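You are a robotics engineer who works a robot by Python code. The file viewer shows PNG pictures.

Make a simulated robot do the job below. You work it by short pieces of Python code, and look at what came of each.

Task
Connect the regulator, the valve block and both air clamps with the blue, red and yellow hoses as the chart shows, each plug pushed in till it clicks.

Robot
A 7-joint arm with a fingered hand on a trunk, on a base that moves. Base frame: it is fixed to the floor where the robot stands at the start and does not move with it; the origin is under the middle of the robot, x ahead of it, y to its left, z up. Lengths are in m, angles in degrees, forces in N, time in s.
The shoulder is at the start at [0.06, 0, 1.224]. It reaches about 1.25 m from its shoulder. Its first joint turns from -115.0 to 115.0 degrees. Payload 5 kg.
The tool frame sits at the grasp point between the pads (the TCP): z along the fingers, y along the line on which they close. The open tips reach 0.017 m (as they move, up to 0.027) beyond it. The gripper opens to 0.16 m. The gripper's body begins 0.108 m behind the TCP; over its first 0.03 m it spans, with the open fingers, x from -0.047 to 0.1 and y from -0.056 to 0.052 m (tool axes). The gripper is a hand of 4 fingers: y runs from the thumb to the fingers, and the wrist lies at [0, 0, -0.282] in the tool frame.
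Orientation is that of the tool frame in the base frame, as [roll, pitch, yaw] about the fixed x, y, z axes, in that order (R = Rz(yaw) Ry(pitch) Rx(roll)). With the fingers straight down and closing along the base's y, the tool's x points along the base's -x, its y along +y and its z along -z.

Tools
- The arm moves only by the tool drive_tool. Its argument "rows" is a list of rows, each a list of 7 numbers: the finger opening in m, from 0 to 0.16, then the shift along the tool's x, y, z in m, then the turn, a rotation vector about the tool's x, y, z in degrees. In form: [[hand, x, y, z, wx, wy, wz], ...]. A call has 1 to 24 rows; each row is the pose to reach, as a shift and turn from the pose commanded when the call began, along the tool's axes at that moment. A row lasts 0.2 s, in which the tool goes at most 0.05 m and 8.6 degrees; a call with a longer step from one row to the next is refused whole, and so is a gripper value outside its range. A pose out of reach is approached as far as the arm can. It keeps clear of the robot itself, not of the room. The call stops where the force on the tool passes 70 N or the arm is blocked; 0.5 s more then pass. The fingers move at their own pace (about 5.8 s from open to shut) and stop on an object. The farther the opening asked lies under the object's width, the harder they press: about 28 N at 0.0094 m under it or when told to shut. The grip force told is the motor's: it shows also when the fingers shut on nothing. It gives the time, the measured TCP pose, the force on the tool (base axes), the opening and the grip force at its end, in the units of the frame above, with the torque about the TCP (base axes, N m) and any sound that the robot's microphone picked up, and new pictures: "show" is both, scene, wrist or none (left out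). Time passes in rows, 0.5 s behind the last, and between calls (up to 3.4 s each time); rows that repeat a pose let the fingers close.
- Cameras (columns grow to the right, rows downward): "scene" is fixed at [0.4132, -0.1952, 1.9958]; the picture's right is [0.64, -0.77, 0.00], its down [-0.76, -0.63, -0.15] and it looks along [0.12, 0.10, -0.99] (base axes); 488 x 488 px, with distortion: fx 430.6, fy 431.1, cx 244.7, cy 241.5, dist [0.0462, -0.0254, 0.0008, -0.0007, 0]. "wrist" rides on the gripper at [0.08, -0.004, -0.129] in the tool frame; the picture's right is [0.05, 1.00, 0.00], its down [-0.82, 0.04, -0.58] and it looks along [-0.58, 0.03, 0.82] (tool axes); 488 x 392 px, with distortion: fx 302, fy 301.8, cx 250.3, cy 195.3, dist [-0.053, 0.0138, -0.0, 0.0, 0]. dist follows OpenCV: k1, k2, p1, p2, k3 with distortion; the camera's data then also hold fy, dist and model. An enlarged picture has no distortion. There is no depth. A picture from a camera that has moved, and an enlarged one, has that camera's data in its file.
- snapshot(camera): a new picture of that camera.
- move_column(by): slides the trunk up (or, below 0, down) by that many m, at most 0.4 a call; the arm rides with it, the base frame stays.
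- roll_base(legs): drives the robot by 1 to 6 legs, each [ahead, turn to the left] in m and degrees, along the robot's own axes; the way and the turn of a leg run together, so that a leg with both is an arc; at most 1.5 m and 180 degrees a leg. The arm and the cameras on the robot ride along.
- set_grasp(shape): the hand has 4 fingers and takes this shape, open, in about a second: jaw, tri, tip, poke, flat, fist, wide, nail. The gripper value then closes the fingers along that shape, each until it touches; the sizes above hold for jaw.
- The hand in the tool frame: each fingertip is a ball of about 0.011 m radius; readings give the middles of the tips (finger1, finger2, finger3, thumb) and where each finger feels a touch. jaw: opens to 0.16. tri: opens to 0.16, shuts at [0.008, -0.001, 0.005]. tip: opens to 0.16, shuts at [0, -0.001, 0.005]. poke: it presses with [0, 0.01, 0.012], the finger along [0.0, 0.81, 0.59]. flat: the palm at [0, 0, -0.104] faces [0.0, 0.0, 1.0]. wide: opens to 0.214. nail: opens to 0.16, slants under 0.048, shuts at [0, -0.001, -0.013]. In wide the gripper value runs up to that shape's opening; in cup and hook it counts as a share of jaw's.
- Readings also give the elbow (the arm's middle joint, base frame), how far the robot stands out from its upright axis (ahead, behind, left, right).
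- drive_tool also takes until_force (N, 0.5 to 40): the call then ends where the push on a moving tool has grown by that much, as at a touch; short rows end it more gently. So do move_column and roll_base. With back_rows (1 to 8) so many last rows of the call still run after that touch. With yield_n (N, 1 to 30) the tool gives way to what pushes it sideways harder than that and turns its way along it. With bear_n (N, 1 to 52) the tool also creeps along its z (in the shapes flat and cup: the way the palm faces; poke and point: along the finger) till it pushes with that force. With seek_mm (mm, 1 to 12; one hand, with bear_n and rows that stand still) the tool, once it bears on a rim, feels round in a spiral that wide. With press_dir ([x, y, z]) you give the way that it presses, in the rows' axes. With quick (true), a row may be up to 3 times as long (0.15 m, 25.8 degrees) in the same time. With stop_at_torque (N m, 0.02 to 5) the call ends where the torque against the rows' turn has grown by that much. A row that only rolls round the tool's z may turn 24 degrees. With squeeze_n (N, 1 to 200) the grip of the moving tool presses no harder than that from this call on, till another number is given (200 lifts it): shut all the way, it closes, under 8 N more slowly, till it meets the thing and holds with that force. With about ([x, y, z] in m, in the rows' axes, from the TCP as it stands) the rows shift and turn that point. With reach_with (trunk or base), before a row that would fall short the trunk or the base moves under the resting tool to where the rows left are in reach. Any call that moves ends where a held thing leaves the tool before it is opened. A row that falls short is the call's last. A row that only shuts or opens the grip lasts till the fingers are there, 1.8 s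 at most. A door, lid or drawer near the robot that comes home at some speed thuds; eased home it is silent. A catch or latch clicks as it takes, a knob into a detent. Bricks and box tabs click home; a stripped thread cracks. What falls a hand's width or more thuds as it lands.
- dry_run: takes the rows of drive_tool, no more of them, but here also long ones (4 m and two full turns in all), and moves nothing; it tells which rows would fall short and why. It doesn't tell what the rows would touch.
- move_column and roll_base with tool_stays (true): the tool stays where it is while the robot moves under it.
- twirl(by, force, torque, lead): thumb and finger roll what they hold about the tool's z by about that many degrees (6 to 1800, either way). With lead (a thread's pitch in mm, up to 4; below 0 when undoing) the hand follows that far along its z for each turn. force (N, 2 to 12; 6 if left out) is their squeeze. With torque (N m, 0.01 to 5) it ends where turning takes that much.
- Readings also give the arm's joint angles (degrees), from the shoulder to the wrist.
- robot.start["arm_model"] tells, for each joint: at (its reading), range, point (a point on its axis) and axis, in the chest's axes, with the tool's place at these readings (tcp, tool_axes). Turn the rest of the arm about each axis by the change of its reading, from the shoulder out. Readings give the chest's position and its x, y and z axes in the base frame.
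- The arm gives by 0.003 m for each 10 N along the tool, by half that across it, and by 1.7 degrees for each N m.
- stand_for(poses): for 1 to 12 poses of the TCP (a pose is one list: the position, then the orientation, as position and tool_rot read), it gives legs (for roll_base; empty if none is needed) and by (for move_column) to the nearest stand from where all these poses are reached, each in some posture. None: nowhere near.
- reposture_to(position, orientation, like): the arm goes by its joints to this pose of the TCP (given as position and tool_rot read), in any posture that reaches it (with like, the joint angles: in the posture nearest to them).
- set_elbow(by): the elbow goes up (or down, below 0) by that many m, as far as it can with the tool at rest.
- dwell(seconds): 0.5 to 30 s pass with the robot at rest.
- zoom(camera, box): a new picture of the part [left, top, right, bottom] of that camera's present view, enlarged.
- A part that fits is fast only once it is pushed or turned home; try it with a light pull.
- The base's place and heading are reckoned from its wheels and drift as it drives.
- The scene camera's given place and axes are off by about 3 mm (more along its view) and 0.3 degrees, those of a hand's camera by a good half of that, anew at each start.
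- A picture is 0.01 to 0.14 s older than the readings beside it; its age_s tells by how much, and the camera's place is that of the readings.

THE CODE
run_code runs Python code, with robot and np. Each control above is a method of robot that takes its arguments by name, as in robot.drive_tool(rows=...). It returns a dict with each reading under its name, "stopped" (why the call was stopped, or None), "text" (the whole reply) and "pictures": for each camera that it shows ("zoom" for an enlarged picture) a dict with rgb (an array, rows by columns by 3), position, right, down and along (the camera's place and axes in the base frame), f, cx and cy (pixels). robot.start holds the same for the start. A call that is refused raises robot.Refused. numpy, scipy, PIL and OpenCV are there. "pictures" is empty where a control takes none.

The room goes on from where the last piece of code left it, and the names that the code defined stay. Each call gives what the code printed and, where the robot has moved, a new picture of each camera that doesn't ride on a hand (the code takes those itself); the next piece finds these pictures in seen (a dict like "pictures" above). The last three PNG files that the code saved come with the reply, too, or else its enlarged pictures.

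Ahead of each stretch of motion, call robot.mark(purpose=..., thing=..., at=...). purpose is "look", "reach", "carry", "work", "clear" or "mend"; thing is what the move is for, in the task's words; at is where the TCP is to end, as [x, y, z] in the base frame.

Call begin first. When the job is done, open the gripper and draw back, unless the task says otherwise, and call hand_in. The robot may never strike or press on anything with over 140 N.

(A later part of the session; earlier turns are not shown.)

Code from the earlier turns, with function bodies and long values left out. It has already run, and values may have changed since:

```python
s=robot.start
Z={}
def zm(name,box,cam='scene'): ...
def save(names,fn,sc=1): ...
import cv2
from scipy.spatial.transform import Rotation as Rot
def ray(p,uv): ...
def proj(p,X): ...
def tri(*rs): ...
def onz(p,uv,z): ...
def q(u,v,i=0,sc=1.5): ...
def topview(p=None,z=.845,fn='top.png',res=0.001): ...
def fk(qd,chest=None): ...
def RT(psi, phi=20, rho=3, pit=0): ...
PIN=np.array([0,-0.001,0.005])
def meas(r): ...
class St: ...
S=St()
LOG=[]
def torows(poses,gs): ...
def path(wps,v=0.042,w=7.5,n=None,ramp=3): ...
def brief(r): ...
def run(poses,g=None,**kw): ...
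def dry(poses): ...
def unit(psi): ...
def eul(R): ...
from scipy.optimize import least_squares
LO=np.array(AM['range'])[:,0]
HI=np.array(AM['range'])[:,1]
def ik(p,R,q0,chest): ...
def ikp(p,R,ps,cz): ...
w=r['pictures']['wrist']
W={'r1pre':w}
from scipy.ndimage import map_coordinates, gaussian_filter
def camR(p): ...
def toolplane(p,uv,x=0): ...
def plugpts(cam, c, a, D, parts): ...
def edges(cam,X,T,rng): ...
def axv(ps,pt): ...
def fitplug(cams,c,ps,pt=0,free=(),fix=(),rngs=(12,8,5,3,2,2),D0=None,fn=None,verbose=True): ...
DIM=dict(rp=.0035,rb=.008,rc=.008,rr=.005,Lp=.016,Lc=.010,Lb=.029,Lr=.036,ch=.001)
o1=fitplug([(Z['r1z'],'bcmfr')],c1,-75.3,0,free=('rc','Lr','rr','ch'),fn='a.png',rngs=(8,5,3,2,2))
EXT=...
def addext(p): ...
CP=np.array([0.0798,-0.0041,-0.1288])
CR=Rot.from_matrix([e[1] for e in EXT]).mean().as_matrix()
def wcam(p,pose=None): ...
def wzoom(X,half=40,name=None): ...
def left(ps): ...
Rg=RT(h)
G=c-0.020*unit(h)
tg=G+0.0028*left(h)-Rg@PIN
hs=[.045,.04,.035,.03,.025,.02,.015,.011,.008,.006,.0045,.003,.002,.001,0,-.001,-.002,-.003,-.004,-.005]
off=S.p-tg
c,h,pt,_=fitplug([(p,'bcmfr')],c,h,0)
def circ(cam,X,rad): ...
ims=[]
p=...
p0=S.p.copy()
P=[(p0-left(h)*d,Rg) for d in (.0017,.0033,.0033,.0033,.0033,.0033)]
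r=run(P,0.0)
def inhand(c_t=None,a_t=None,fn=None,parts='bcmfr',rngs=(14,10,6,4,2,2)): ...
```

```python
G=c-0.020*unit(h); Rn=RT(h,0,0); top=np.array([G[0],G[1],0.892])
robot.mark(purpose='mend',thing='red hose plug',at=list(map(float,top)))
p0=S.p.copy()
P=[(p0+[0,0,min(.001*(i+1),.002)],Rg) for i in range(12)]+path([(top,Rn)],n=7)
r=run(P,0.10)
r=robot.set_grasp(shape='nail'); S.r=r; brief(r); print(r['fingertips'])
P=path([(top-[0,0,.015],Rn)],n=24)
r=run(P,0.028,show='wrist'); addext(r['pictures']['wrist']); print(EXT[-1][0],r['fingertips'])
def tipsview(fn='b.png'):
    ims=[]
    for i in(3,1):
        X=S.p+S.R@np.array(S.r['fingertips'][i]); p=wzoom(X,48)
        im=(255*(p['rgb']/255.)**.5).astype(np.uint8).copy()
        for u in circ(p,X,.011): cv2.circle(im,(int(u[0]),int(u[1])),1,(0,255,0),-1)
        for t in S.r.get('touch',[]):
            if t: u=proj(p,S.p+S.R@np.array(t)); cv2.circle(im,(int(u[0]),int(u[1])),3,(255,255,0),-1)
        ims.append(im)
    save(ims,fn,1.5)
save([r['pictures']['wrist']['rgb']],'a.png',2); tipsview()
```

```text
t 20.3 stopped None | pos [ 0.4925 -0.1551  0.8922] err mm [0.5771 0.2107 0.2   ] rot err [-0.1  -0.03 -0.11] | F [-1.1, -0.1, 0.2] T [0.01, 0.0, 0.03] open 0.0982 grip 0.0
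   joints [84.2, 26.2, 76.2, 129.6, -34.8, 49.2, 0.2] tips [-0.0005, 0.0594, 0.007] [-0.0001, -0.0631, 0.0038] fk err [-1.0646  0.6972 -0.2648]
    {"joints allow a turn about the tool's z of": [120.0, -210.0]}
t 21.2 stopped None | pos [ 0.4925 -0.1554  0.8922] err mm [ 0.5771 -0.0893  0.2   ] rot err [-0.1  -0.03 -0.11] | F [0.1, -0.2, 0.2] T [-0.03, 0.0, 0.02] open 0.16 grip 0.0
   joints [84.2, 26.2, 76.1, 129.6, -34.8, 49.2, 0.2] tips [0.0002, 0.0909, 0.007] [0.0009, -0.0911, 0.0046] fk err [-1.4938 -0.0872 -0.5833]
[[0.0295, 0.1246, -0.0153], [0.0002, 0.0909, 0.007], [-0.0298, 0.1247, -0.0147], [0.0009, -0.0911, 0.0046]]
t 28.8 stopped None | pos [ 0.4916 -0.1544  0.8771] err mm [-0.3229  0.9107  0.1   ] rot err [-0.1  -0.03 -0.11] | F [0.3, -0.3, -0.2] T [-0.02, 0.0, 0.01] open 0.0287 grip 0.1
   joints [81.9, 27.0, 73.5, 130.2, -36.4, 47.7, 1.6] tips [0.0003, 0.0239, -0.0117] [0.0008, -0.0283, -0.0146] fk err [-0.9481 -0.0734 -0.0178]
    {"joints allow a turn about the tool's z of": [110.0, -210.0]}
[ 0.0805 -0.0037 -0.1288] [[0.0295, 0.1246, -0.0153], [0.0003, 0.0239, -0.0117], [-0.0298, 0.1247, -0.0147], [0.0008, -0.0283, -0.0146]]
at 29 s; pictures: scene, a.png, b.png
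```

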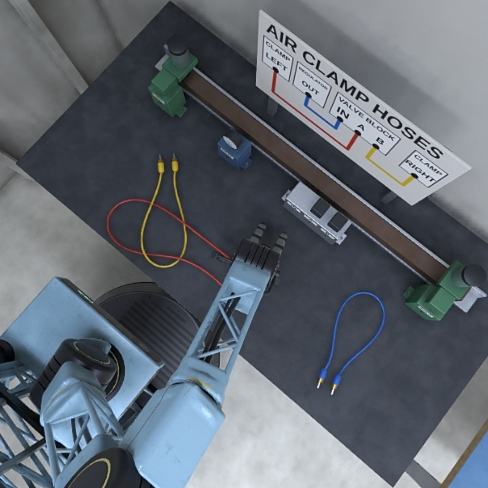

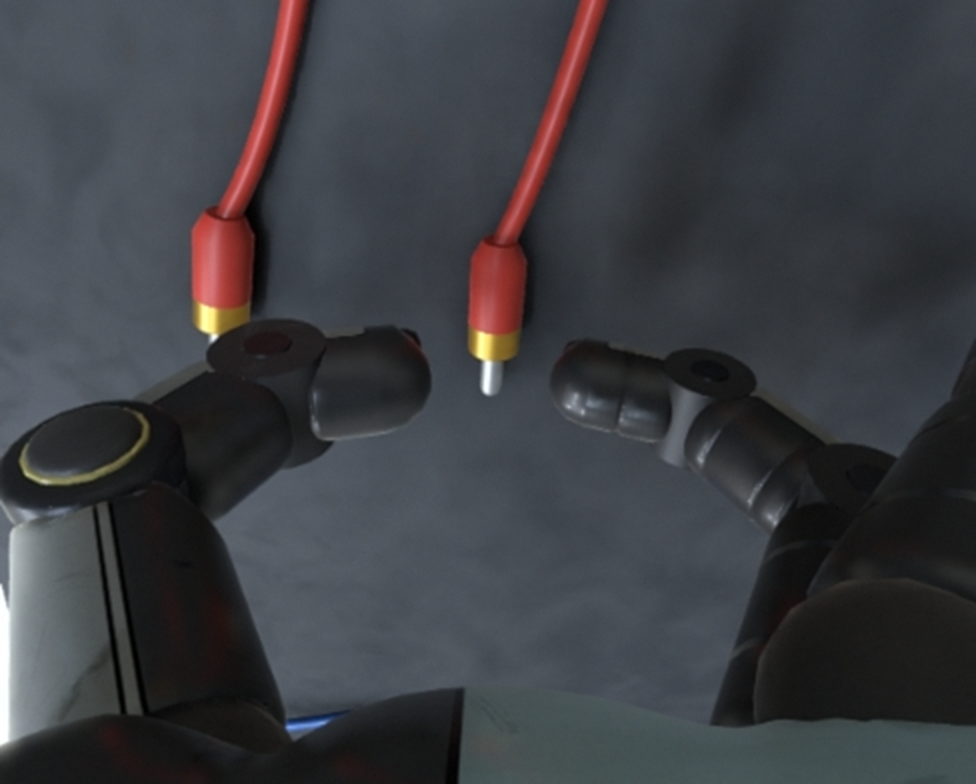

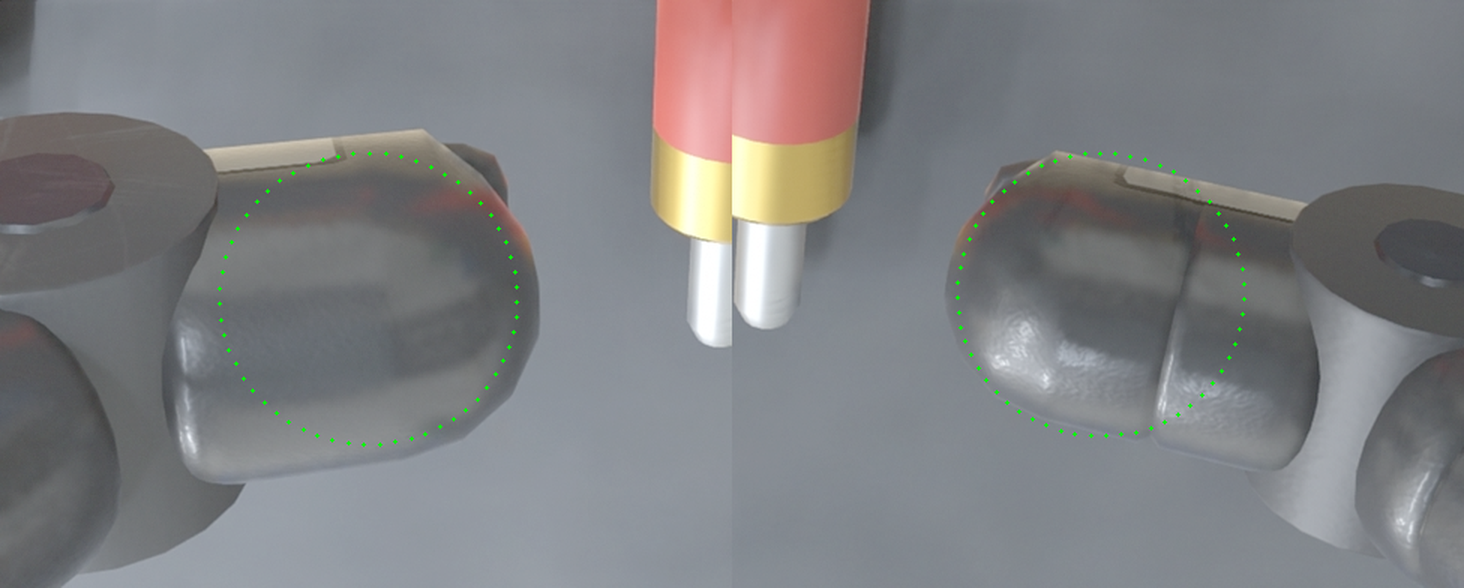

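```python
c,h,pt,_=fitplug([(wzoom(G,45),'bcmfr')],c,h,0,rngs=(20,14,8,4,2,2))
Rn=RT(h,0,1); G=c-0.020*unit(h); tg=np.array([G[0],G[1],c[2]-0.008])+0.0015*left(h)
robot.mark(purpose='reach',thing='red hose plug',at=list(map(float,tg)))
hs=[.035,.03,.025,.02,.016,.012,.009,.007,.0055,.004,.003,.002,.001,0,-.001,-.002,-.003,-.004]
off=S.p-tg; off[2]=0
P=[(tg+[0,0,z]+off*max(0,(z-.025)/.015),Rn) for z in hs]
r=run(P,0.028,until_force=3); print(tg)
S.p=np.array([tg[0],tg[1],(S.p[2]+fk(r['joint angles'],r['chest position'])[0][2])/2]);S.R=Rn
if S.p[2]<0.845:
    r=run([(S.p,Rn)]*5,0.0)
    inhand(S.R.T@(c-S.p),S.R.T@unit(h),fn='a.png')
```

```text
collar [ 0.4958 -0.1738  0.8434] head -75.78 pitch -1.02 medres 0.22 {}
t 31.9 stopped stopped in row 13: the force on the tool changed by as much as was asked; the commanded pose now lies on the row's line, as far along as the tool got | pos [ 0.4912 -0.1536  0.8398] err mm [0. 0. 0.] rot err [0. 0. 0.] | F [-0.5, -0.5, 0.8] T [-0.02, 0.01, -0.04] open 0.0276 grip 0.0
   joints [77.5, 29.5, 68.1, 132.0, -41.0, 43.2, 5.6] tips [0.0003, 0.0239, -0.0117] [0.0002, -0.0276, -0.0135] fk err [ 0.9789 -0.5106 -0.0981]
    {'touch': [None, None, None, [0.0005, -0.0267, -0.001]], "joints allow a turn about the tool's z of": [80.0, -210.0], 'stopped in row 13': "the force on the tool changed by as much as was asked; the commanded pose now lies on the row's line, as far along as the tool got"}
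[ 0.4923 -0.154   0.8354]
t 34.2 stopped None | pos [ 0.4938 -0.1537  0.841 ] err mm [1.4568 0.317  1.249 ] rot err [ 0.32 -0.85 -0.12] | F [3.4, 0.0, 6.3] T [0.17, -0.63, 0.01] open 0.0094 grip 28.1
   joints [78.3, 29.3, 68.6, 132.4, -41.0, 42.0, 5.4] tips [0.0002, 0.0126, -0.0127] [-0.0006, -0.0187, -0.0149] fk err [1.3469 0.6925 0.6718]
    {'mean force': [1.02, 0.34, 1.99], 'touch': [[0.0292, 0.1112, 0.0039], [0.0001, 0.0045, -0.0121], [-0.0293, 0.1111, 0.0039], [-0.0003, -0.0096, -0.0124]], "joints allow a turn about the tool's z of": [80.0, -210.0]}
collar [ 0.4969 -0.1765  0.8424] head -72.72 pitch 3.59 medres 0.25 {}
   in tool: collar [-0.0229 -0.001  -0.0027] axis [-0.9966  0.0544 -0.0617] ahead 22.0 off [-0.7302  0.8073 12.5011]
at 34 s; pictures: scene, a.png
```

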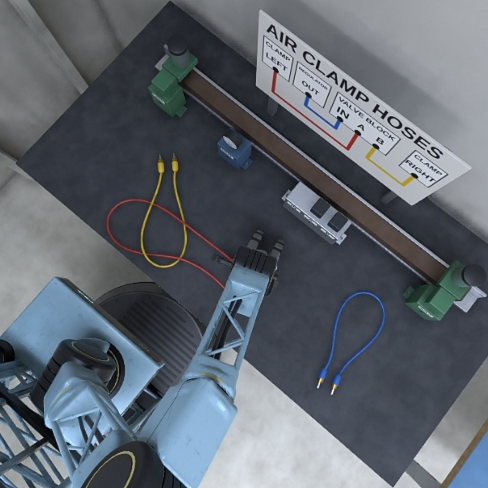

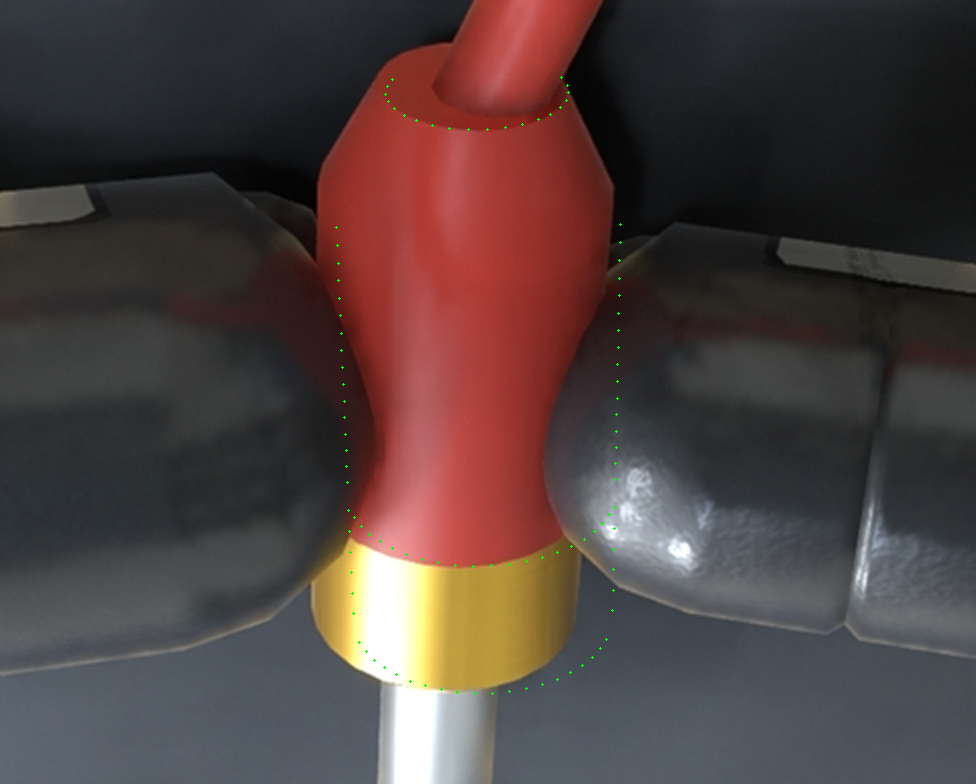

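```python
print(r['fingertips'])
def plugpts(cam,c,a,D,parts):
    o=np.array(cam['position']);v=o-c;vp=v-a*(v@a);dist=np.linalg.norm(vp);e1=vp/dist;e2=np.cross(a,e1)
    X=[];T=[];I=[]
    def sil(r,s0,s1,n,i):
        th=np.arccos(r/dist)
        for sg in(1,-1):
            for t in np.linspace(s0,s1,n): X.append(c+a*t+r*(np.cos(th)*e1+sg*np.sin(th)*e2));T.append(a*sg);I.append(i)
    def arc(r,t,lim,n,i,lo=0):
        for th in np.radians(np.linspace(-lim,lim,n)):
            if abs(th)>=np.radians(lo): X.append(c+a*t+r*(np.cos(th)*e1+np.sin(th)*e2));T.append(-np.sin(th)*e1+np.cos(th)*e2);I.append(i)
    if 'b' in parts: sil(D['rb'],-D['Lb']+.001,-D['Lc']-.001,16,0)
    if 'B' in parts: sil(D['rb'],-.0305,-.0275,5,0)
    if 'c' in parts: sil(D['rc'],-D['Lc']+.001,-.0015,6,1)
    if 'C' in parts: sil(D['rc'],-.004,-.0012,5,1)
    if 'p' in parts: sil(D['rp'],.009,.013,5,2)
    if 'm' in parts: arc(D['rb'],-D['Lc'],70,20,3)
    if 'M' in parts: arc(D['rb'],-D['Lc'],42,12,3)
    if 'f' in parts: arc(D['rc'],-D.get('ch',.001),70,20,4)
    if 'r' in parts: arc(D['rr'],-D['Lr'],110,20,5)
    return np.array(X),np.array(T),np.array(I)
def score(cam,c,a,parts):
    X,T,_=plugpts(cam,c,a,DIM,parts); u=proj(cam,X);t=proj(cam,X+T*1e-4)-u;t/=np.linalg.norm(t,axis=1)[:,None];n=np.c_[-t[:,1],t[:,0]]
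    return u,n
def coarse(cam,c,h,pt,parts,dh=(0,),dp=(0,),dd=(0,),R=60):
    im=gaussian_filter(np.sqrt(cam['rgb'].astype(np.float32)),(2,2,0)); gy,gx=np.gradient(im,axis=(0,1))
    Jxx,Jxy,Jyy=(gx*gx).sum(2),(gx*gy).sum(2),(gy*gy).sum(2)
    sh=np.stack(np.meshgrid(np.arange(-R,R+1,2),np.arange(-R,R+1,2)),-1).reshape(-1,2);best=(-1,)
    mid=c-.02*axv(h,pt);v=mid-cam['position'];v/=np.linalg.norm(v)
    for a1 in dh:
      for a2 in dp:
        for d in dd:
            a=axv(h+a1,pt+a2);cc=mid+v*d+.02*a;u,n=score(cam,cc,a,parts)
            U=np.round(u[None]+sh[:,None]).astype(int);x=np.clip(U[...,0],0,im.shape[1]-1);y=np.clip(U[...,1],0,im.shape[0]-1)
            e=Jxx[y,x]*n[:,0]**2+2*Jxy[y,x]*n[:,0]*n[:,1]+Jyy[y,x]*n[:,1]**2; al=e/(Jxx[y,x]+Jyy[y,x]+1e-6)
            sc_=(np.minimum(np.sqrt(np.maximum(e,0)),.4)*al**4).mean(1);j=sc_.argmax()
            if sc_[j]>best[0]:
                z=(cc-.015*a-cam['position'])@cam['along']
                best=(sc_[j],cc+(sh[j,0]*cam['right']+sh[j,1]*cam['down'])*z/cam['f'],h+a1,pt+a2)
    return best[1:]
def inhand(c_t=None,a_t=None,fn=None,parts='BCMfrp',wide=1):
    c=S.p+S.R@(S.ct if c_t is None else c_t); a=S.R@(S.at if a_t is None else a_t)
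    p=wzoom(c-a*.012,52,'ih')
    c,h,pt=coarse(p,c,np.degrees(np.arctan2(a[1],a[0])),np.degrees(np.arcsin(a[2])),parts,np.arange(-6*wide,6.1*wide,2),np.arange(-9*wide,9.1*wide,3),(-.006,-.003,0,.003,.006),R=50)
    c,h,pt,_=fitplug([(p,parts)],c,h,pt,fn=fn,rngs=(6,4,3,2,2))
    S.ct=S.R.T@(c-S.p);S.at=S.R.T@axv(h,pt)
    m=(np.array(S.r['fingertips'][1])+S.r['fingertips'][3])/2; d=S.ct-m
    print('   in tool: collar',S.ct,'axis',S.at,'ahead %.1f'%(d@S.at*1e3),'off',(d-S.at*(d@S.at))*1e3)
    return c,h,pt
inhand(np.array([-.021,-.003,-.005]),np.array([-1.,0,0]),fn='a.png')
```

```text
[[0.0299, 0.1112, -0.004], [0.0002, 0.0126, -0.0127], [-0.0301, 0.111, -0.0047], [-0.0006, -0.0187, -0.0149]]
collar [ 0.4938 -0.1744  0.8448] head -76.09 pitch -0.12 medres 0.15 {}
   in tool: collar [-0.0202 -0.0035 -0.0051] axis [-1.     -0.0053  0.0021] ahead 20.0 off [ 0.0199 -0.3835  8.6652]
at 34 s; pictures: a.png
```

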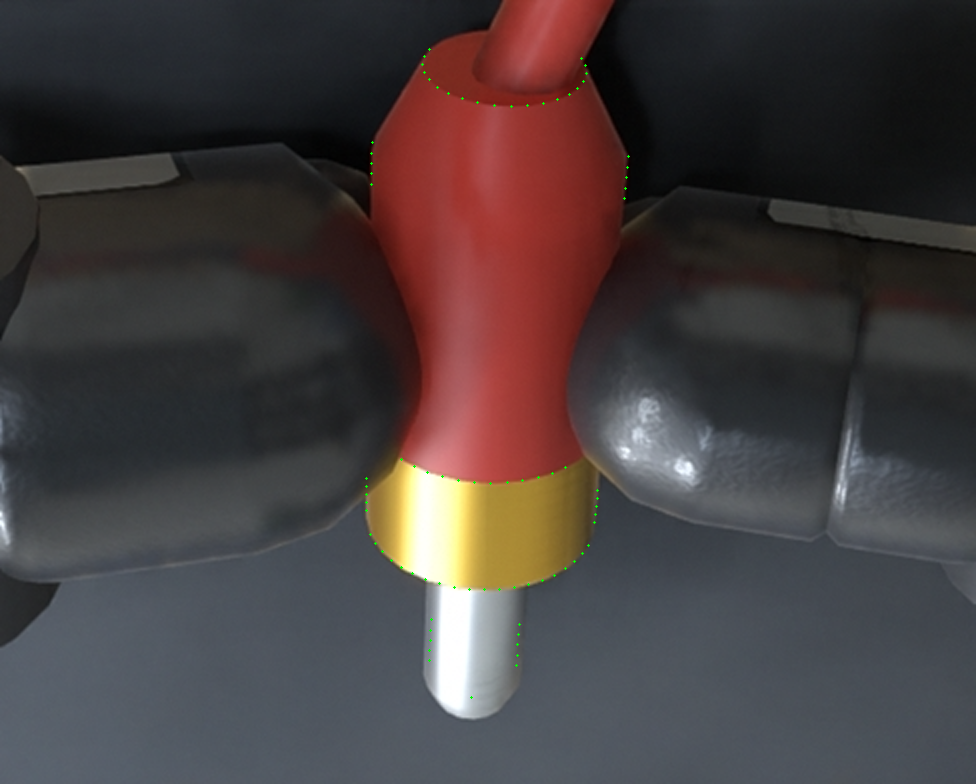

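```python
DIM.update(rp=.0035,Lp=.017)
end=np.array([0.50,-0.48,0.95])
robot.mark(purpose='work',thing='red hose: pull its bend out from under the yellow hose',at=list(map(float,end)))
P=path([(S.p+[0.001,-.004,.022],Rn),(np.array([.498,-.25,.905]),RT(-78,0,1)),(end,RT(-80,0,1))],v=.026,ramp=6)
r=run(P,0.0,show='wrist'); addext(r['pictures']['wrist']); print(EXT[-1][0],r['fingertips'])
inhand(fn='a.png'); topview()
```

```text
t 38.5 stopped None | pos [ 0.4995 -0.4804  0.9487] err mm [-0.5 -0.4 -1.3] rot err [-0.21  0.06  0.1 ] | F [0.3, 0.1, 0.2] T [0.02, -0.01, 0.0] open 0.0042 grip 12.8
   joints [93.6, 40.5, 67.2, 99.5, -40.0, 67.2, -25.2] tips [-0.0001, 0.0127, -0.0108] [0.0001, -0.0178, -0.0139] fk err [ 0.4403 -0.2795 -0.9813]
    {'touch': [None, [-0.0017, 0.004, -0.0017], None, [-0.0008, -0.01, -0.0009]], "joints allow a turn about the tool's z of": [220.0, -170.0]}
[ 0.0808 -0.003  -0.1271] [[0.0299, 0.0939, 0.0046], [-0.0001, 0.0127, -0.0108], [-0.0303, 0.0952, 0.0037], [0.0001, -0.0178, -0.0139]]
collar [ 0.5004 -0.5014  0.9456] head -79.43 pitch 0.27 medres 0.04 {}
   in tool: collar [-0.0212 -0.0034  0.0043] axis [-0.9999  0.01   -0.0045] ahead 21.1 off [-0.0863 -1.0579 16.7727]
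at 39 s; pictures: scene, a.png, top.png
```

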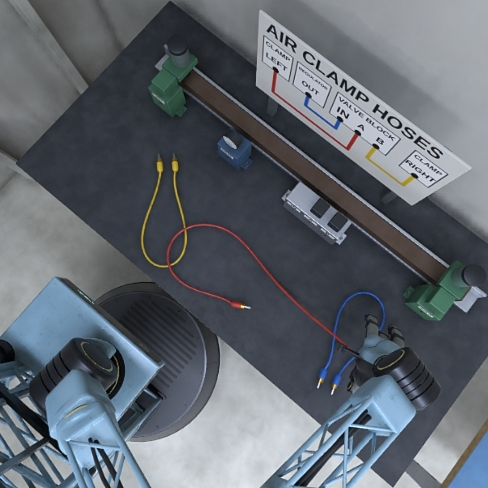

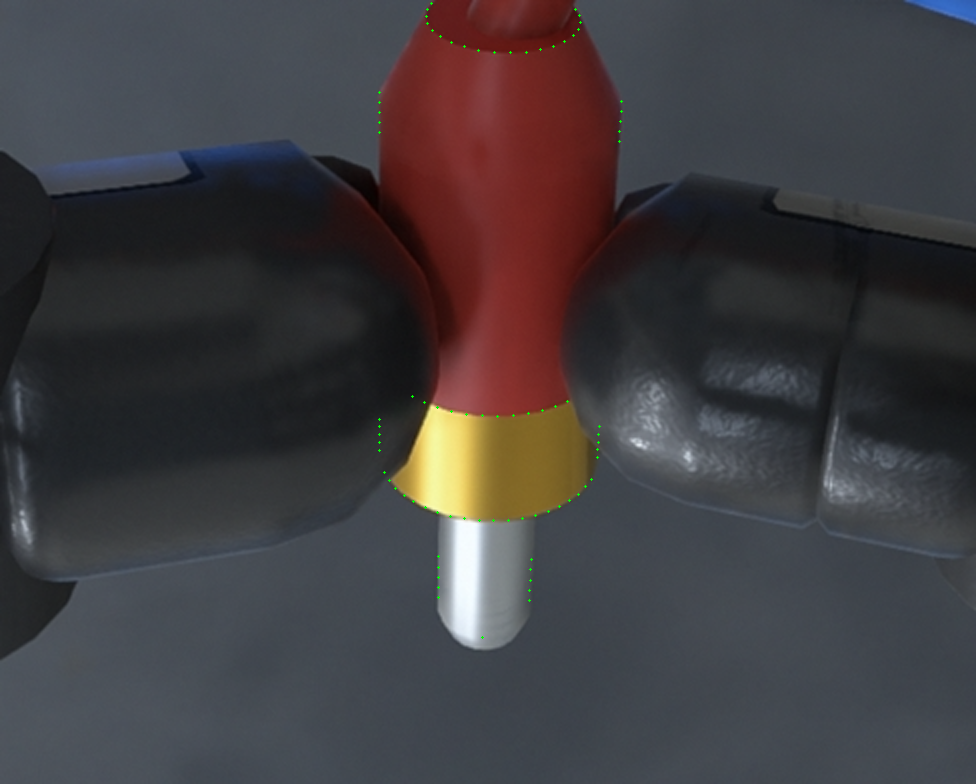

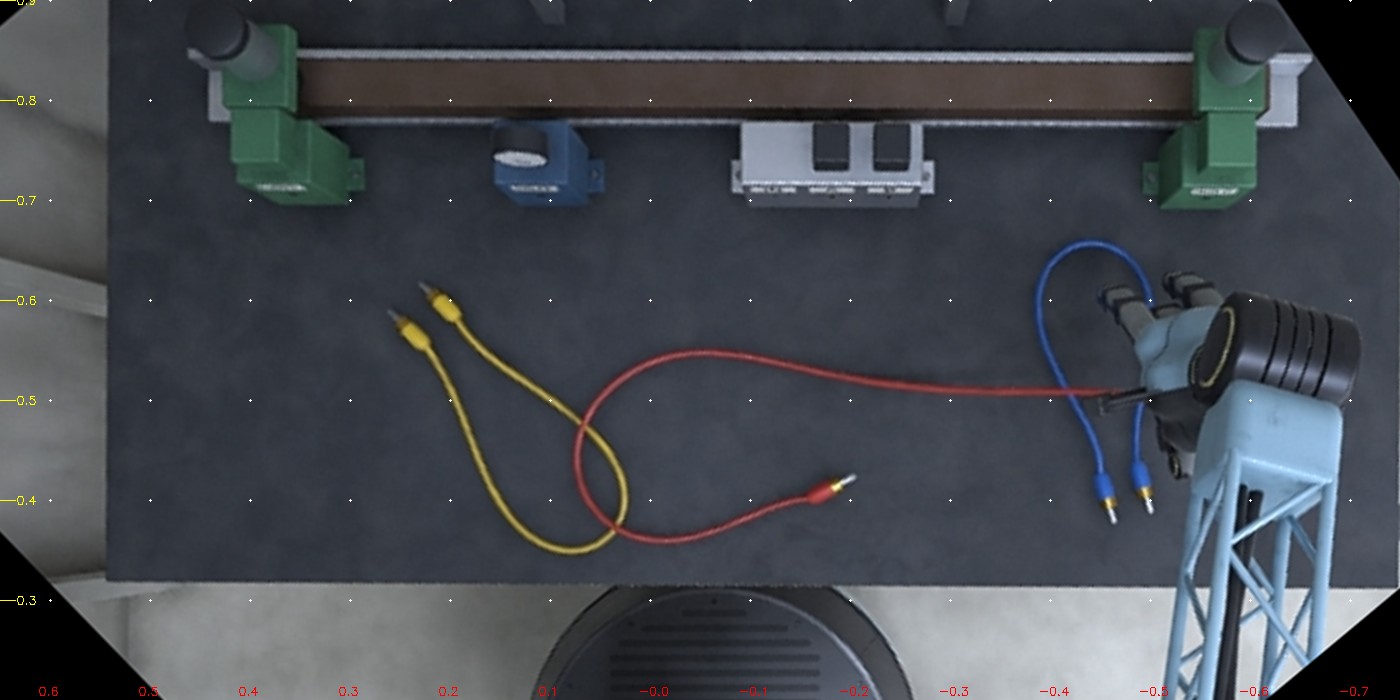

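```python
inhand(parts='BMfrp'); rr=robot.snapshot(camera='wrist'); print(rr['text']); inhand(parts='BMfrp')
save([rr['pictures']['wrist']['rgb']],'a.png',2); tipsview()
```

```text
collar [ 0.5004 -0.5014  0.9456] head -79.54 pitch 0.16 medres 0.03 {}
   in tool: collar [-0.0212 -0.0034  0.0043] axis [-1.      0.0081 -0.0027] ahead 21.1 off [-0.0539 -1.0318 16.7004]
taken
collar [ 0.5004 -0.5014  0.9456] head -79.52 pitch 0.17 medres 0.04 {}
   in tool: collar [-0.0212 -0.0034  0.0043] axis [-1.      0.0084 -0.0028] ahead 21.1 off [-0.0559 -1.031  16.7087]
at 39 s; pictures: a.png, b.png
```

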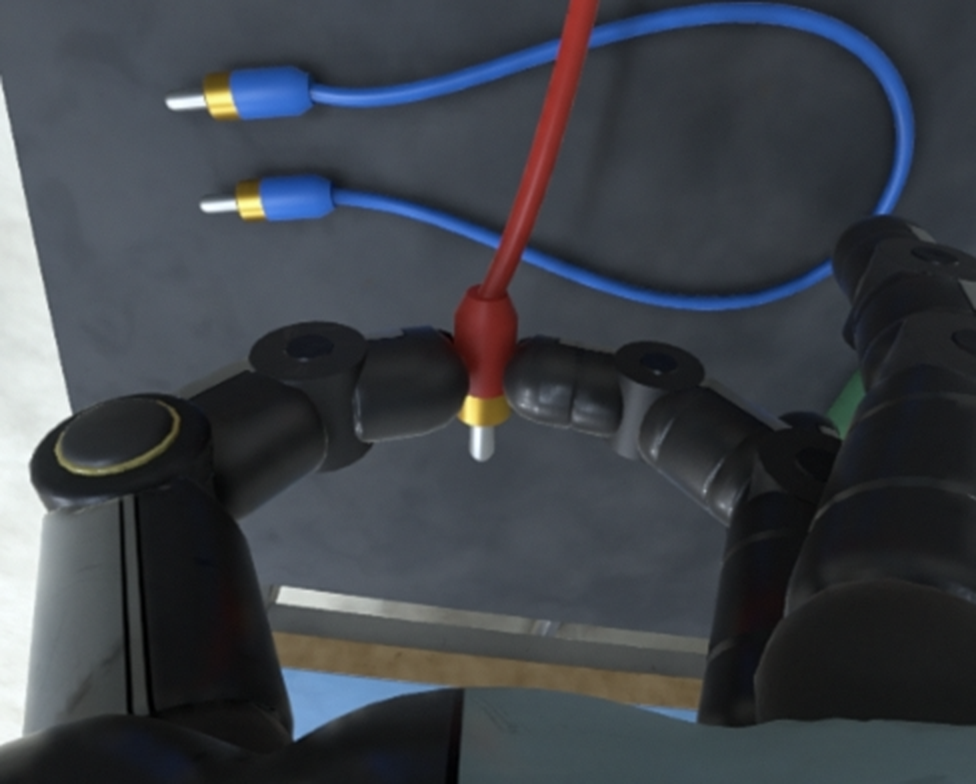

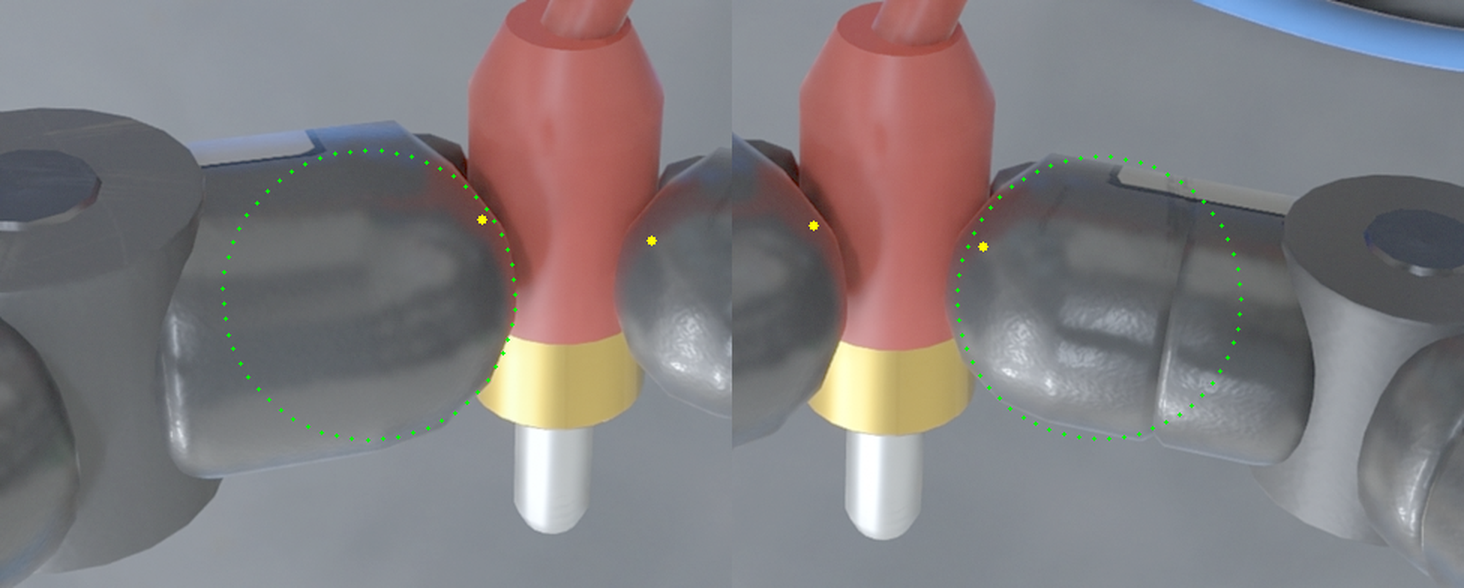

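```python
import time
robot.mark(purpose='carry',thing='red hose plug to the LEFT clamp',at=[0.64,0.339,0.883])
P=path([(np.array([.55,-.24,.96]),RT(-45,0,1))],v=.034,ramp=3)
r=run(P,0.0,squeeze_n=6,show='wrist'); addext(r['pictures']['wrist']); print(EXT[-1][0],r['fingertips'])
inhand(parts='BMfrp',fn='a.png'); topview()
```

```text
t 41.3 stopped None | pos [ 0.5503 -0.2392  0.9577] err mm [ 0.3  0.8 -2.3] rot err [ 0.14 -0.   -0.1 ] | F [-0.1, -1.0, -0.3] T [-0.02, 0.01, -0.01] open 0.0066 grip 6.2
   joints [87.5, 36.3, 81.3, 114.4, -39.2, 64.6, -34.2] tips [-0.0001, 0.0127, -0.0108] [0.0001, -0.0189, -0.0145] fk err [-0.0408  0.0993 -0.6413]
    {'touch': [None, [-0.0014, 0.0044, -0.0027], None, [0.001, -0.0093, -0.0024]], "joints allow a turn about the tool's z of": [170.0, -160.0]}
[ 0.0804 -0.0048 -0.1268] [[0.0293, 0.1003, 0.0024], [-0.0001, 0.0127, -0.0108], [-0.0293, 0.099, 0.0021], [0.0001, -0.0189, -0.0145]]
collar [ 0.5624 -0.2574  0.9562] head -44.69 pitch 0.24 medres 0.06 {}
   in tool: collar [-0.0211 -0.0036  0.0037] axis [-1.      0.0055 -0.0042] ahead 21.0 off [-0.0722 -0.633  16.4351]
at 42 s; pictures: scene, a.png, top.png
```

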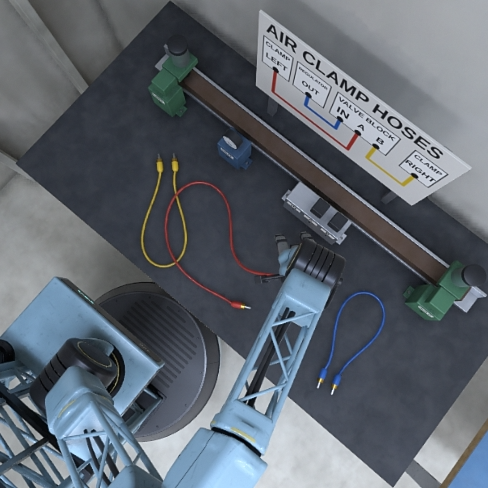

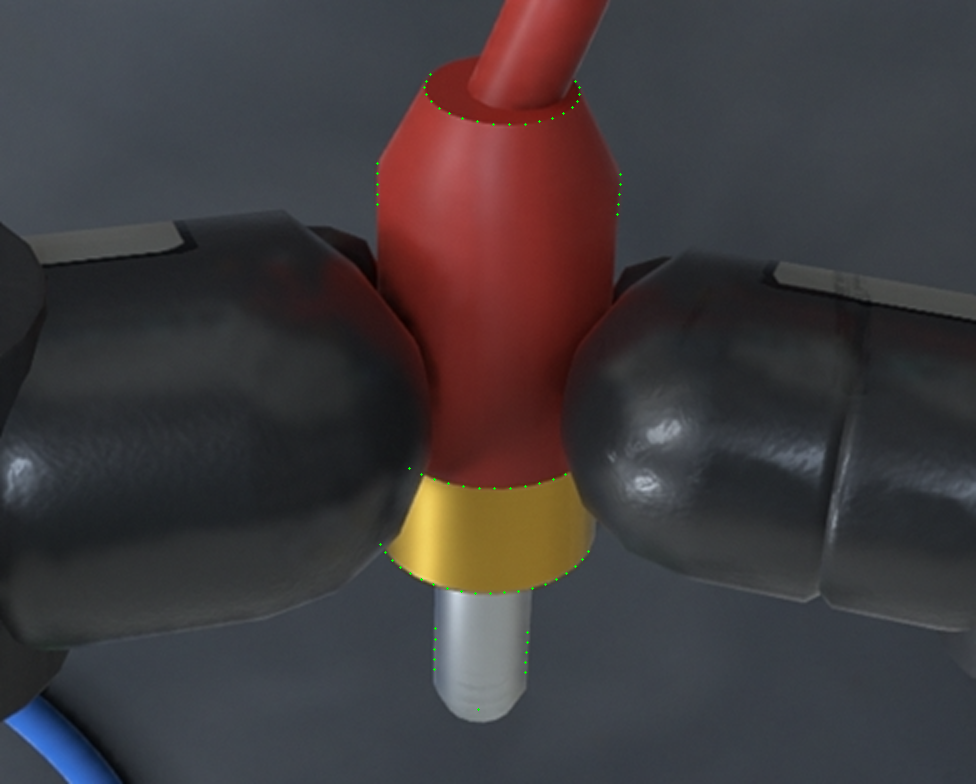

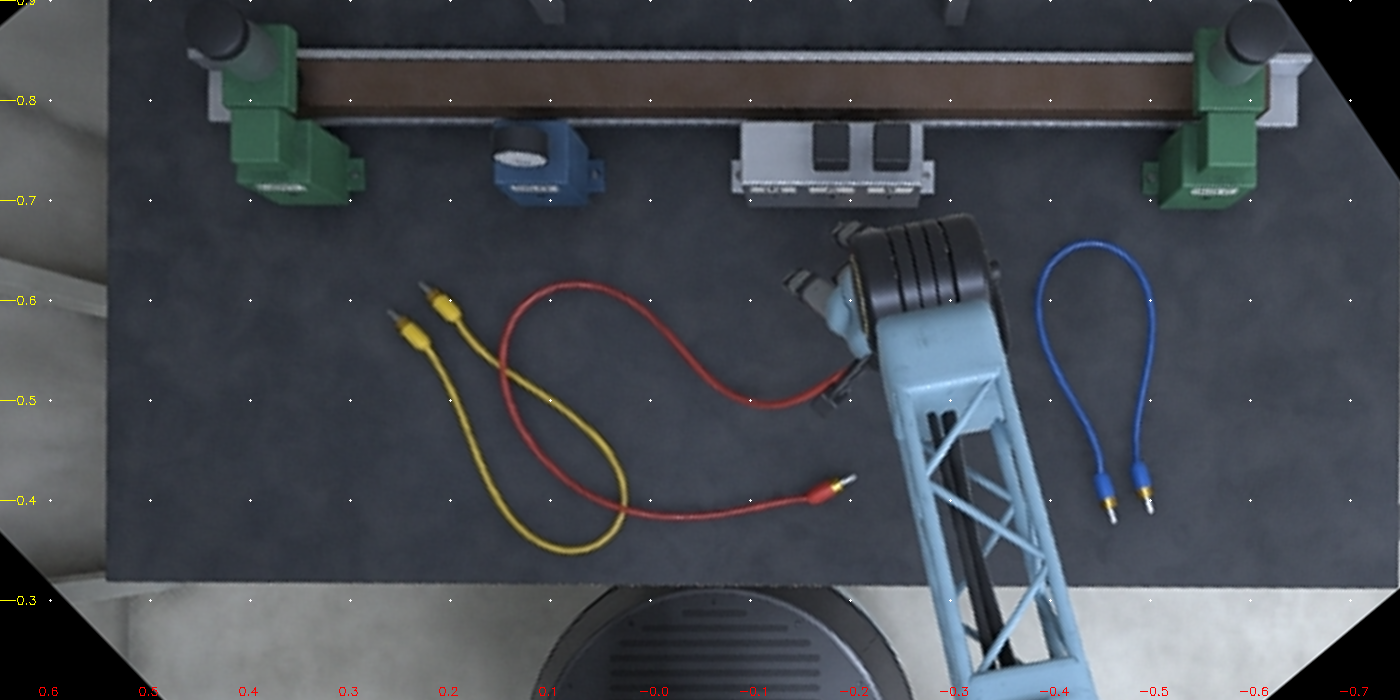

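```python
P=path([(np.array([.58,-.14,1.17]),RT(-35,0,1)),(np.array([.59,.12,1.22]),RT(-10,0,1)),(np.array([.52,.45,1.08]),RT(0,0,1))],v=.04,ramp=3)
dry(P)
r=run(P,0.0,show='wrist'); addext(r['pictures']['wrist']); print(EXT[-1][0],r['fingertips'])
W['L0']=wcam(r['pictures']['wrist'])
PORT={'LEFT':np.array([.696,.337,.882]),'OUT':np.array([.695,.097,.882]),'IN':np.array([.694,-.128,.882]),'A':np.array([.694,-.183,.882]),'B':np.array([.694,-.238,.882]),'RIGHT':np.array([.692,-.543,.882])}
inhand(parts='BMfrp'); topview(); save([W['L0']['rgb']],'a.png',2)
```

```text
Traceback (most recent call last):
  File "code22", line 2, in <module>
    dry(P)
    ~~~^^^
  File "code7", line 49, in dry
    print(len(poses),'rows:',robot.dry_run(rows=torows(poses,[S.g]*len(poses)))['text'])
                             ~~~~~~~~~~~~~^^^^^^^^^^^^^^^^^^^^^^^^^^^^^^^^^^^^^
Refused: the rows must be a list of 1 to 24 entries
at 42 s; pictures: none, as the robot has not moved
```

```python
P=path([(np.array([.58,-.14,1.17]),RT(-35,0,1)),(np.array([.59,.12,1.22]),RT(-10,0,1)),(np.array([.52,.45,1.08]),RT(0,0,1))],v=.044,ramp=3)
dry(P)
r=run(P,0.0,show='wrist'); addext(r['pictures']['wrist']); print(EXT[-1][0],r['fingertips'])
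W['L0']=wcam(r['pictures']['wrist'])
PORT={'LEFT':np.array([.696,.337,.882]),'OUT':np.array([.695,.097,.882]),'IN':np.array([.694,-.128,.882]),'A':np.array([.694,-.183,.882]),'B':np.array([.694,-.238,.882]),'RIGHT':np.array([.692,-.543,.882])}
inhand(parts='BMfrp'); topview(); save([W['L0']['rgb']],'a.png',2)
```

```text
24 rows: would fall short: row 13, 14, 15, 16, 17, 18, 19, 20, 21, 22, 23, 24 (row 13: the arm would meet the robot's body; short by 0.01 m and 1.0 degrees; another posture of the arm reaches the last pose; with reach_with the robot looks for a place from which the rows are in reach)
fingertips at the last pose, as now bent (base frame): [[0.49, 0.547, 1.078], [0.52, 0.463, 1.091], [0.55, 0.546, 1.078], [0.52, 0.431, 1.093]]
t 44.9 stopped None | pos [0.5899 0.0866 1.2186] err mm [  69.9 -363.4  138.6] rot err [  0.01   0.1  -13.8 ] | F [0.5, -0.4, 0.2] T [-0.07, -0.01, 0.04] open 0.0065 grip 6.1
   joints [61.6, 23.6, 93.8, 91.8, -22.8, 89.2, -43.7] tips [-0.0001, 0.0127, -0.0108] [0.0001, -0.0189, -0.0145] fk err [  70.0726 -364.5186  138.4888]
    {'touch': [None, [-0.0001, 0.0047, -0.0023], None, [0.0009, -0.0094, -0.0017]], 'out of reach, approached as far as the arm can': "row 13 (row 13: the arm would meet the robot's body; short by 0.011 m and 1.0 degrees)", "joints allow a turn about the tool's z of": [30.0, 0.0]}
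[ 0.0096 -0.3455 -0.2727] [[0.0307, 0.095, 0.0047], [-0.0001, 0.0127, -0.0108], [-0.0297, 0.0951, 0.0053], [0.0001, -0.0189, -0.0145]]
collar [0.5408 0.4465 1.0765] head 0.39 pitch 0.06 medres 0.05 {}
   in tool: collar [-0.0208 -0.0035  0.0034] axis [-1.      0.0068 -0.0009] ahead 20.8 off [-0.0189 -0.5901 16.0643]
at 46 s; pictures: scene, top.png, a.png
```

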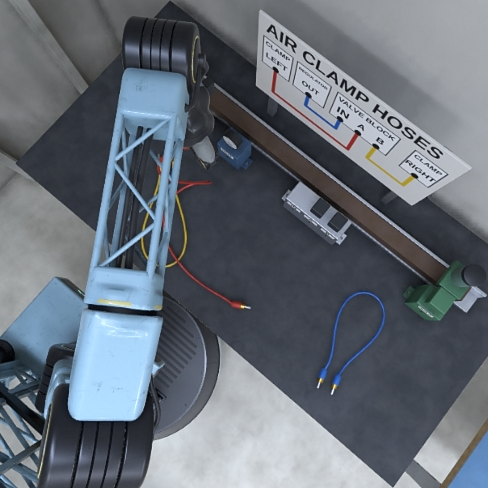

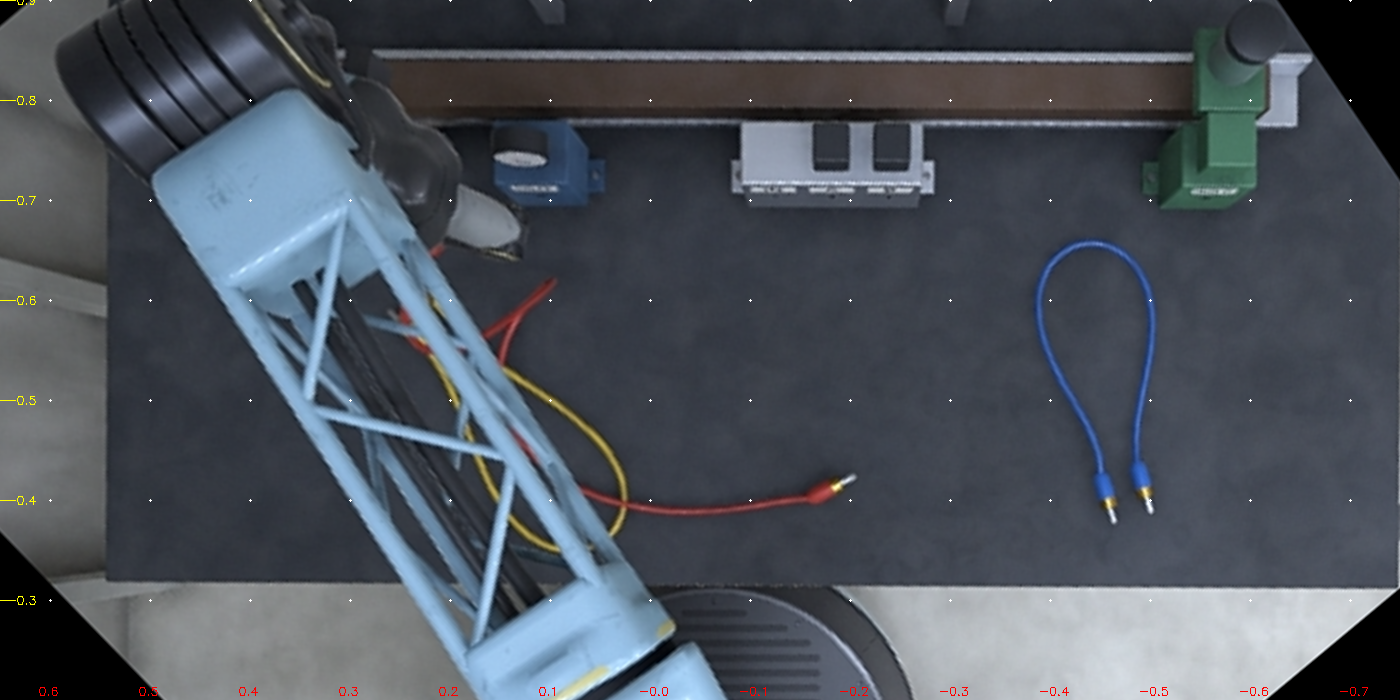

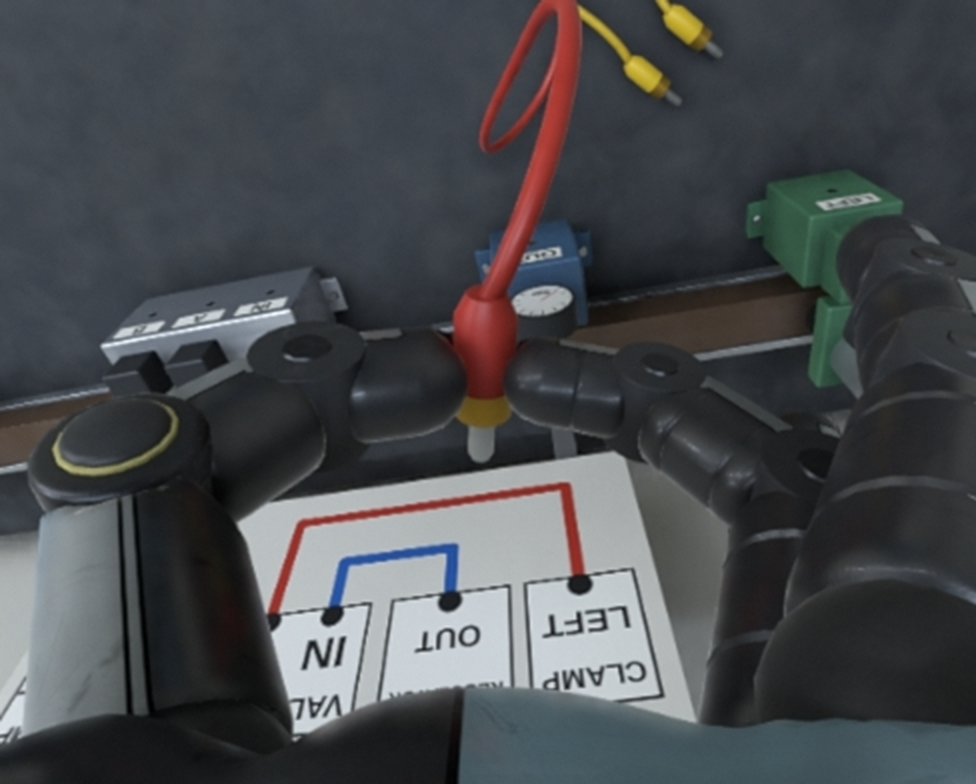

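```python
EXT.pop()
def run(poses,g=None,**kw):
    g=S.g if g is None else g
    gs=list(g) if np.ndim(g) else [g]*len(poses)
    assert len(poses)<=24,len(poses)
    rows=torows(poses,gs); d=robot.dry_run(rows=rows)['text']
    assert d.startswith('every row'),d
    r=robot.drive_tool(rows=rows,**kw)
    S.g=gs[-1];S.r=r
    if r['stopped'] or 'bear_n' in kw or 'yield_n' in kw or 'out of reach' in r['text']:
        a,b=meas(r),fk(r['joint angles'],r['chest position']); S.p=(a[0]+b[0])/2; S.R=Rot.from_matrix([a[1],b[1]]).mean().as_matrix()
    else: S.p,S.R=poses[-1][0].copy(),poses[-1][1].copy()
    LOG.append((S.p.copy(),S.R.copy(),r)); brief(r); return r
S.p,S.R=meas(r); print(P[12][0],r['elbow'],r['chest position'])
q0=np.array(r['joint angles']); tgt=(np.array([.52,.45,1.08]),RT(0,0,1))
dry(path([tgt])); dry(path([(np.array([.58,.2,1.08]),RT(-8,0,1)),(np.array([.52,.45,1.0]),RT(0,0,1))]))
def ik3(p,R,q0,j3,cz=1.004):
    def f(q):
        a,B=fk(q,[-.0007,0,cz]); return np.r_[(a-p)*1e3,Rot.from_matrix(B@R.T).as_rotvec(degrees=True)*3,(q[2]-j3)*0.05]
    o=least_squares(f,np.clip(q0,LO+.1,HI-.1),bounds=(LO,HI)); return o.x
for j3 in (0,30,60):
    q1=ik3(*tgt,np.array([-44+j3,10,j3,105,0,65,-46.]),j3); print(q1.round(1))
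    for t in np.linspace(0,1,7):
        p,R=fk(q0+(q1-q0)*t,r['chest position']); print('  ',p.round(3),Rot.from_matrix(R@RT(0,0,0).T).as_rotvec(degrees=True).round(1))
```

```text
[0.5899 0.095  1.2194] [0.1918, -0.1524, 1.4638] [0.0001, -0.0003, 1.003]
13 rows: would fall short: row 1, 2, 3, 4, 5, 6, 7, 8, 9, 10, 11, 12, 13 (row 1: the arm would meet the robot's body; short by 0.004 m and 0.0 degrees; another posture of the arm reaches the last pose; with reach_with the robot looks for a place from which the rows are in reach)
fingertips at the last pose, as now bent (base frame): [[0.486, 0.542, 1.076], [0.517, 0.46, 1.09], [0.546, 0.543, 1.076], [0.517, 0.428, 1.093]]
14 rows: would fall short: row 2, 3, 4, 5, 6, 7, 8, 9, 10, 11, 12, 13, 14 (row 2: the arm would meet the robot's body; short by 0.02 m and 1.0 degrees; another posture of the arm reaches the last pose; with reach_with the robot looks for a place from which the rows are in reach)
fingertips at the last pose, as now bent (base frame): [[0.486, 0.542, 0.996], [0.517, 0.46, 1.01], [0.546, 0.543, 0.996], [0.517, 0.428, 1.013]]
[-44.   17.3   0.   91.2   0.8  70.7 -46.3]
   [0.59  0.085 1.218] [  1.   -0.  -13.7]
   [0.6   0.155 1.17 ] [  1.    3.8 -10.5]
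   [0.597 0.222 1.13 ] [ 0.4  6.1 -7.8]
   [0.586 0.286 1.099] [-0.5  6.7 -5.6]
   [0.568 0.344 1.08 ] [-0.9  5.7 -3.7]
   [0.546 0.399 1.073] [-0.6  3.3 -1.8]
   [0.521 0.45  1.079] [ 1. -0.  0.]
[-20.8  19.3  30.   91.2  -9.4  71.3 -37.7]
   [0.59  0.085 1.218] [  1.   -0.  -13.7]
   [0.599 0.15  1.185] [  1.3   1.8 -11. ]
   [0.598 0.215 1.155] [ 1.3  3.  -8.5]
   [0.588 0.278 1.128] [ 0.9  3.4 -6.2]
   [0.572 0.339 1.106] [ 0.6  2.9 -4. ]
   [0.549 0.396 1.09 ] [ 0.6  1.8 -2. ]
   [0.521 0.45  1.079] [ 1.  0. -0.]
[ -1.   27.3  60.   91.2 -23.7  74.7 -25.8]
   [0.59  0.085 1.218] [  1.   -0.  -13.7]
   [0.598 0.144 1.197] [  1.5   0.2 -11.5]
   [0.599 0.204 1.174] [ 1.8  0.5 -9.3]
   [0.591 0.267 1.151] [ 1.9  0.6 -7. ]
   [0.576 0.329 1.127] [ 1.7  0.6 -4.7]
   [0.552 0.391 1.103] [ 1.4  0.4 -2.4]
   [0.521 0.45  1.079] [1. 0. 0.]
at 46 s; pictures: scene
```

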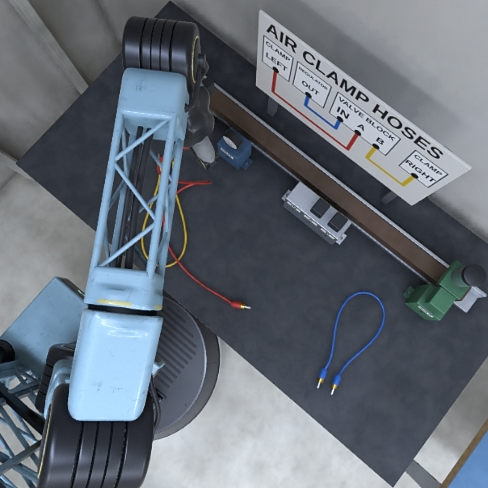

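```python
def repo(p,R,like):
    r=robot.reposture_to(position=list(map(float,p)),orientation=list(map(float,eul(R))),like=list(map(float,like)))
    S.r=r; S.p,S.R=np.array(p,float),R.copy(); brief(r); return r
r=repo(*tgt,[-44,17.3,0,91.2,0.8,70.7,-46.3])
w=robot.snapshot(camera='wrist')['pictures']['wrist']; addext(w); print(EXT[-1][0],r['fingertips'],r['chest position'])
W['L0']=wcam(w)
inhand(parts='BMfrp'); topview(); save([W['L0']['rgb']],'a.png',2)
```

```text
Traceback (most recent call last):
  File "code25", line 4, in <module>
    r=repo(*tgt,[-44,17.3,0,91.2,0.8,70.7,-46.3])
  File "code25", line 2, in repo
    r=robot.reposture_to(position=list(map(float,p)),orientation=list(map(float,eul(R))),like=list(map(float,like)))
Refused: it found no way there; nothing moved
at 46 s; pictures: scene
```

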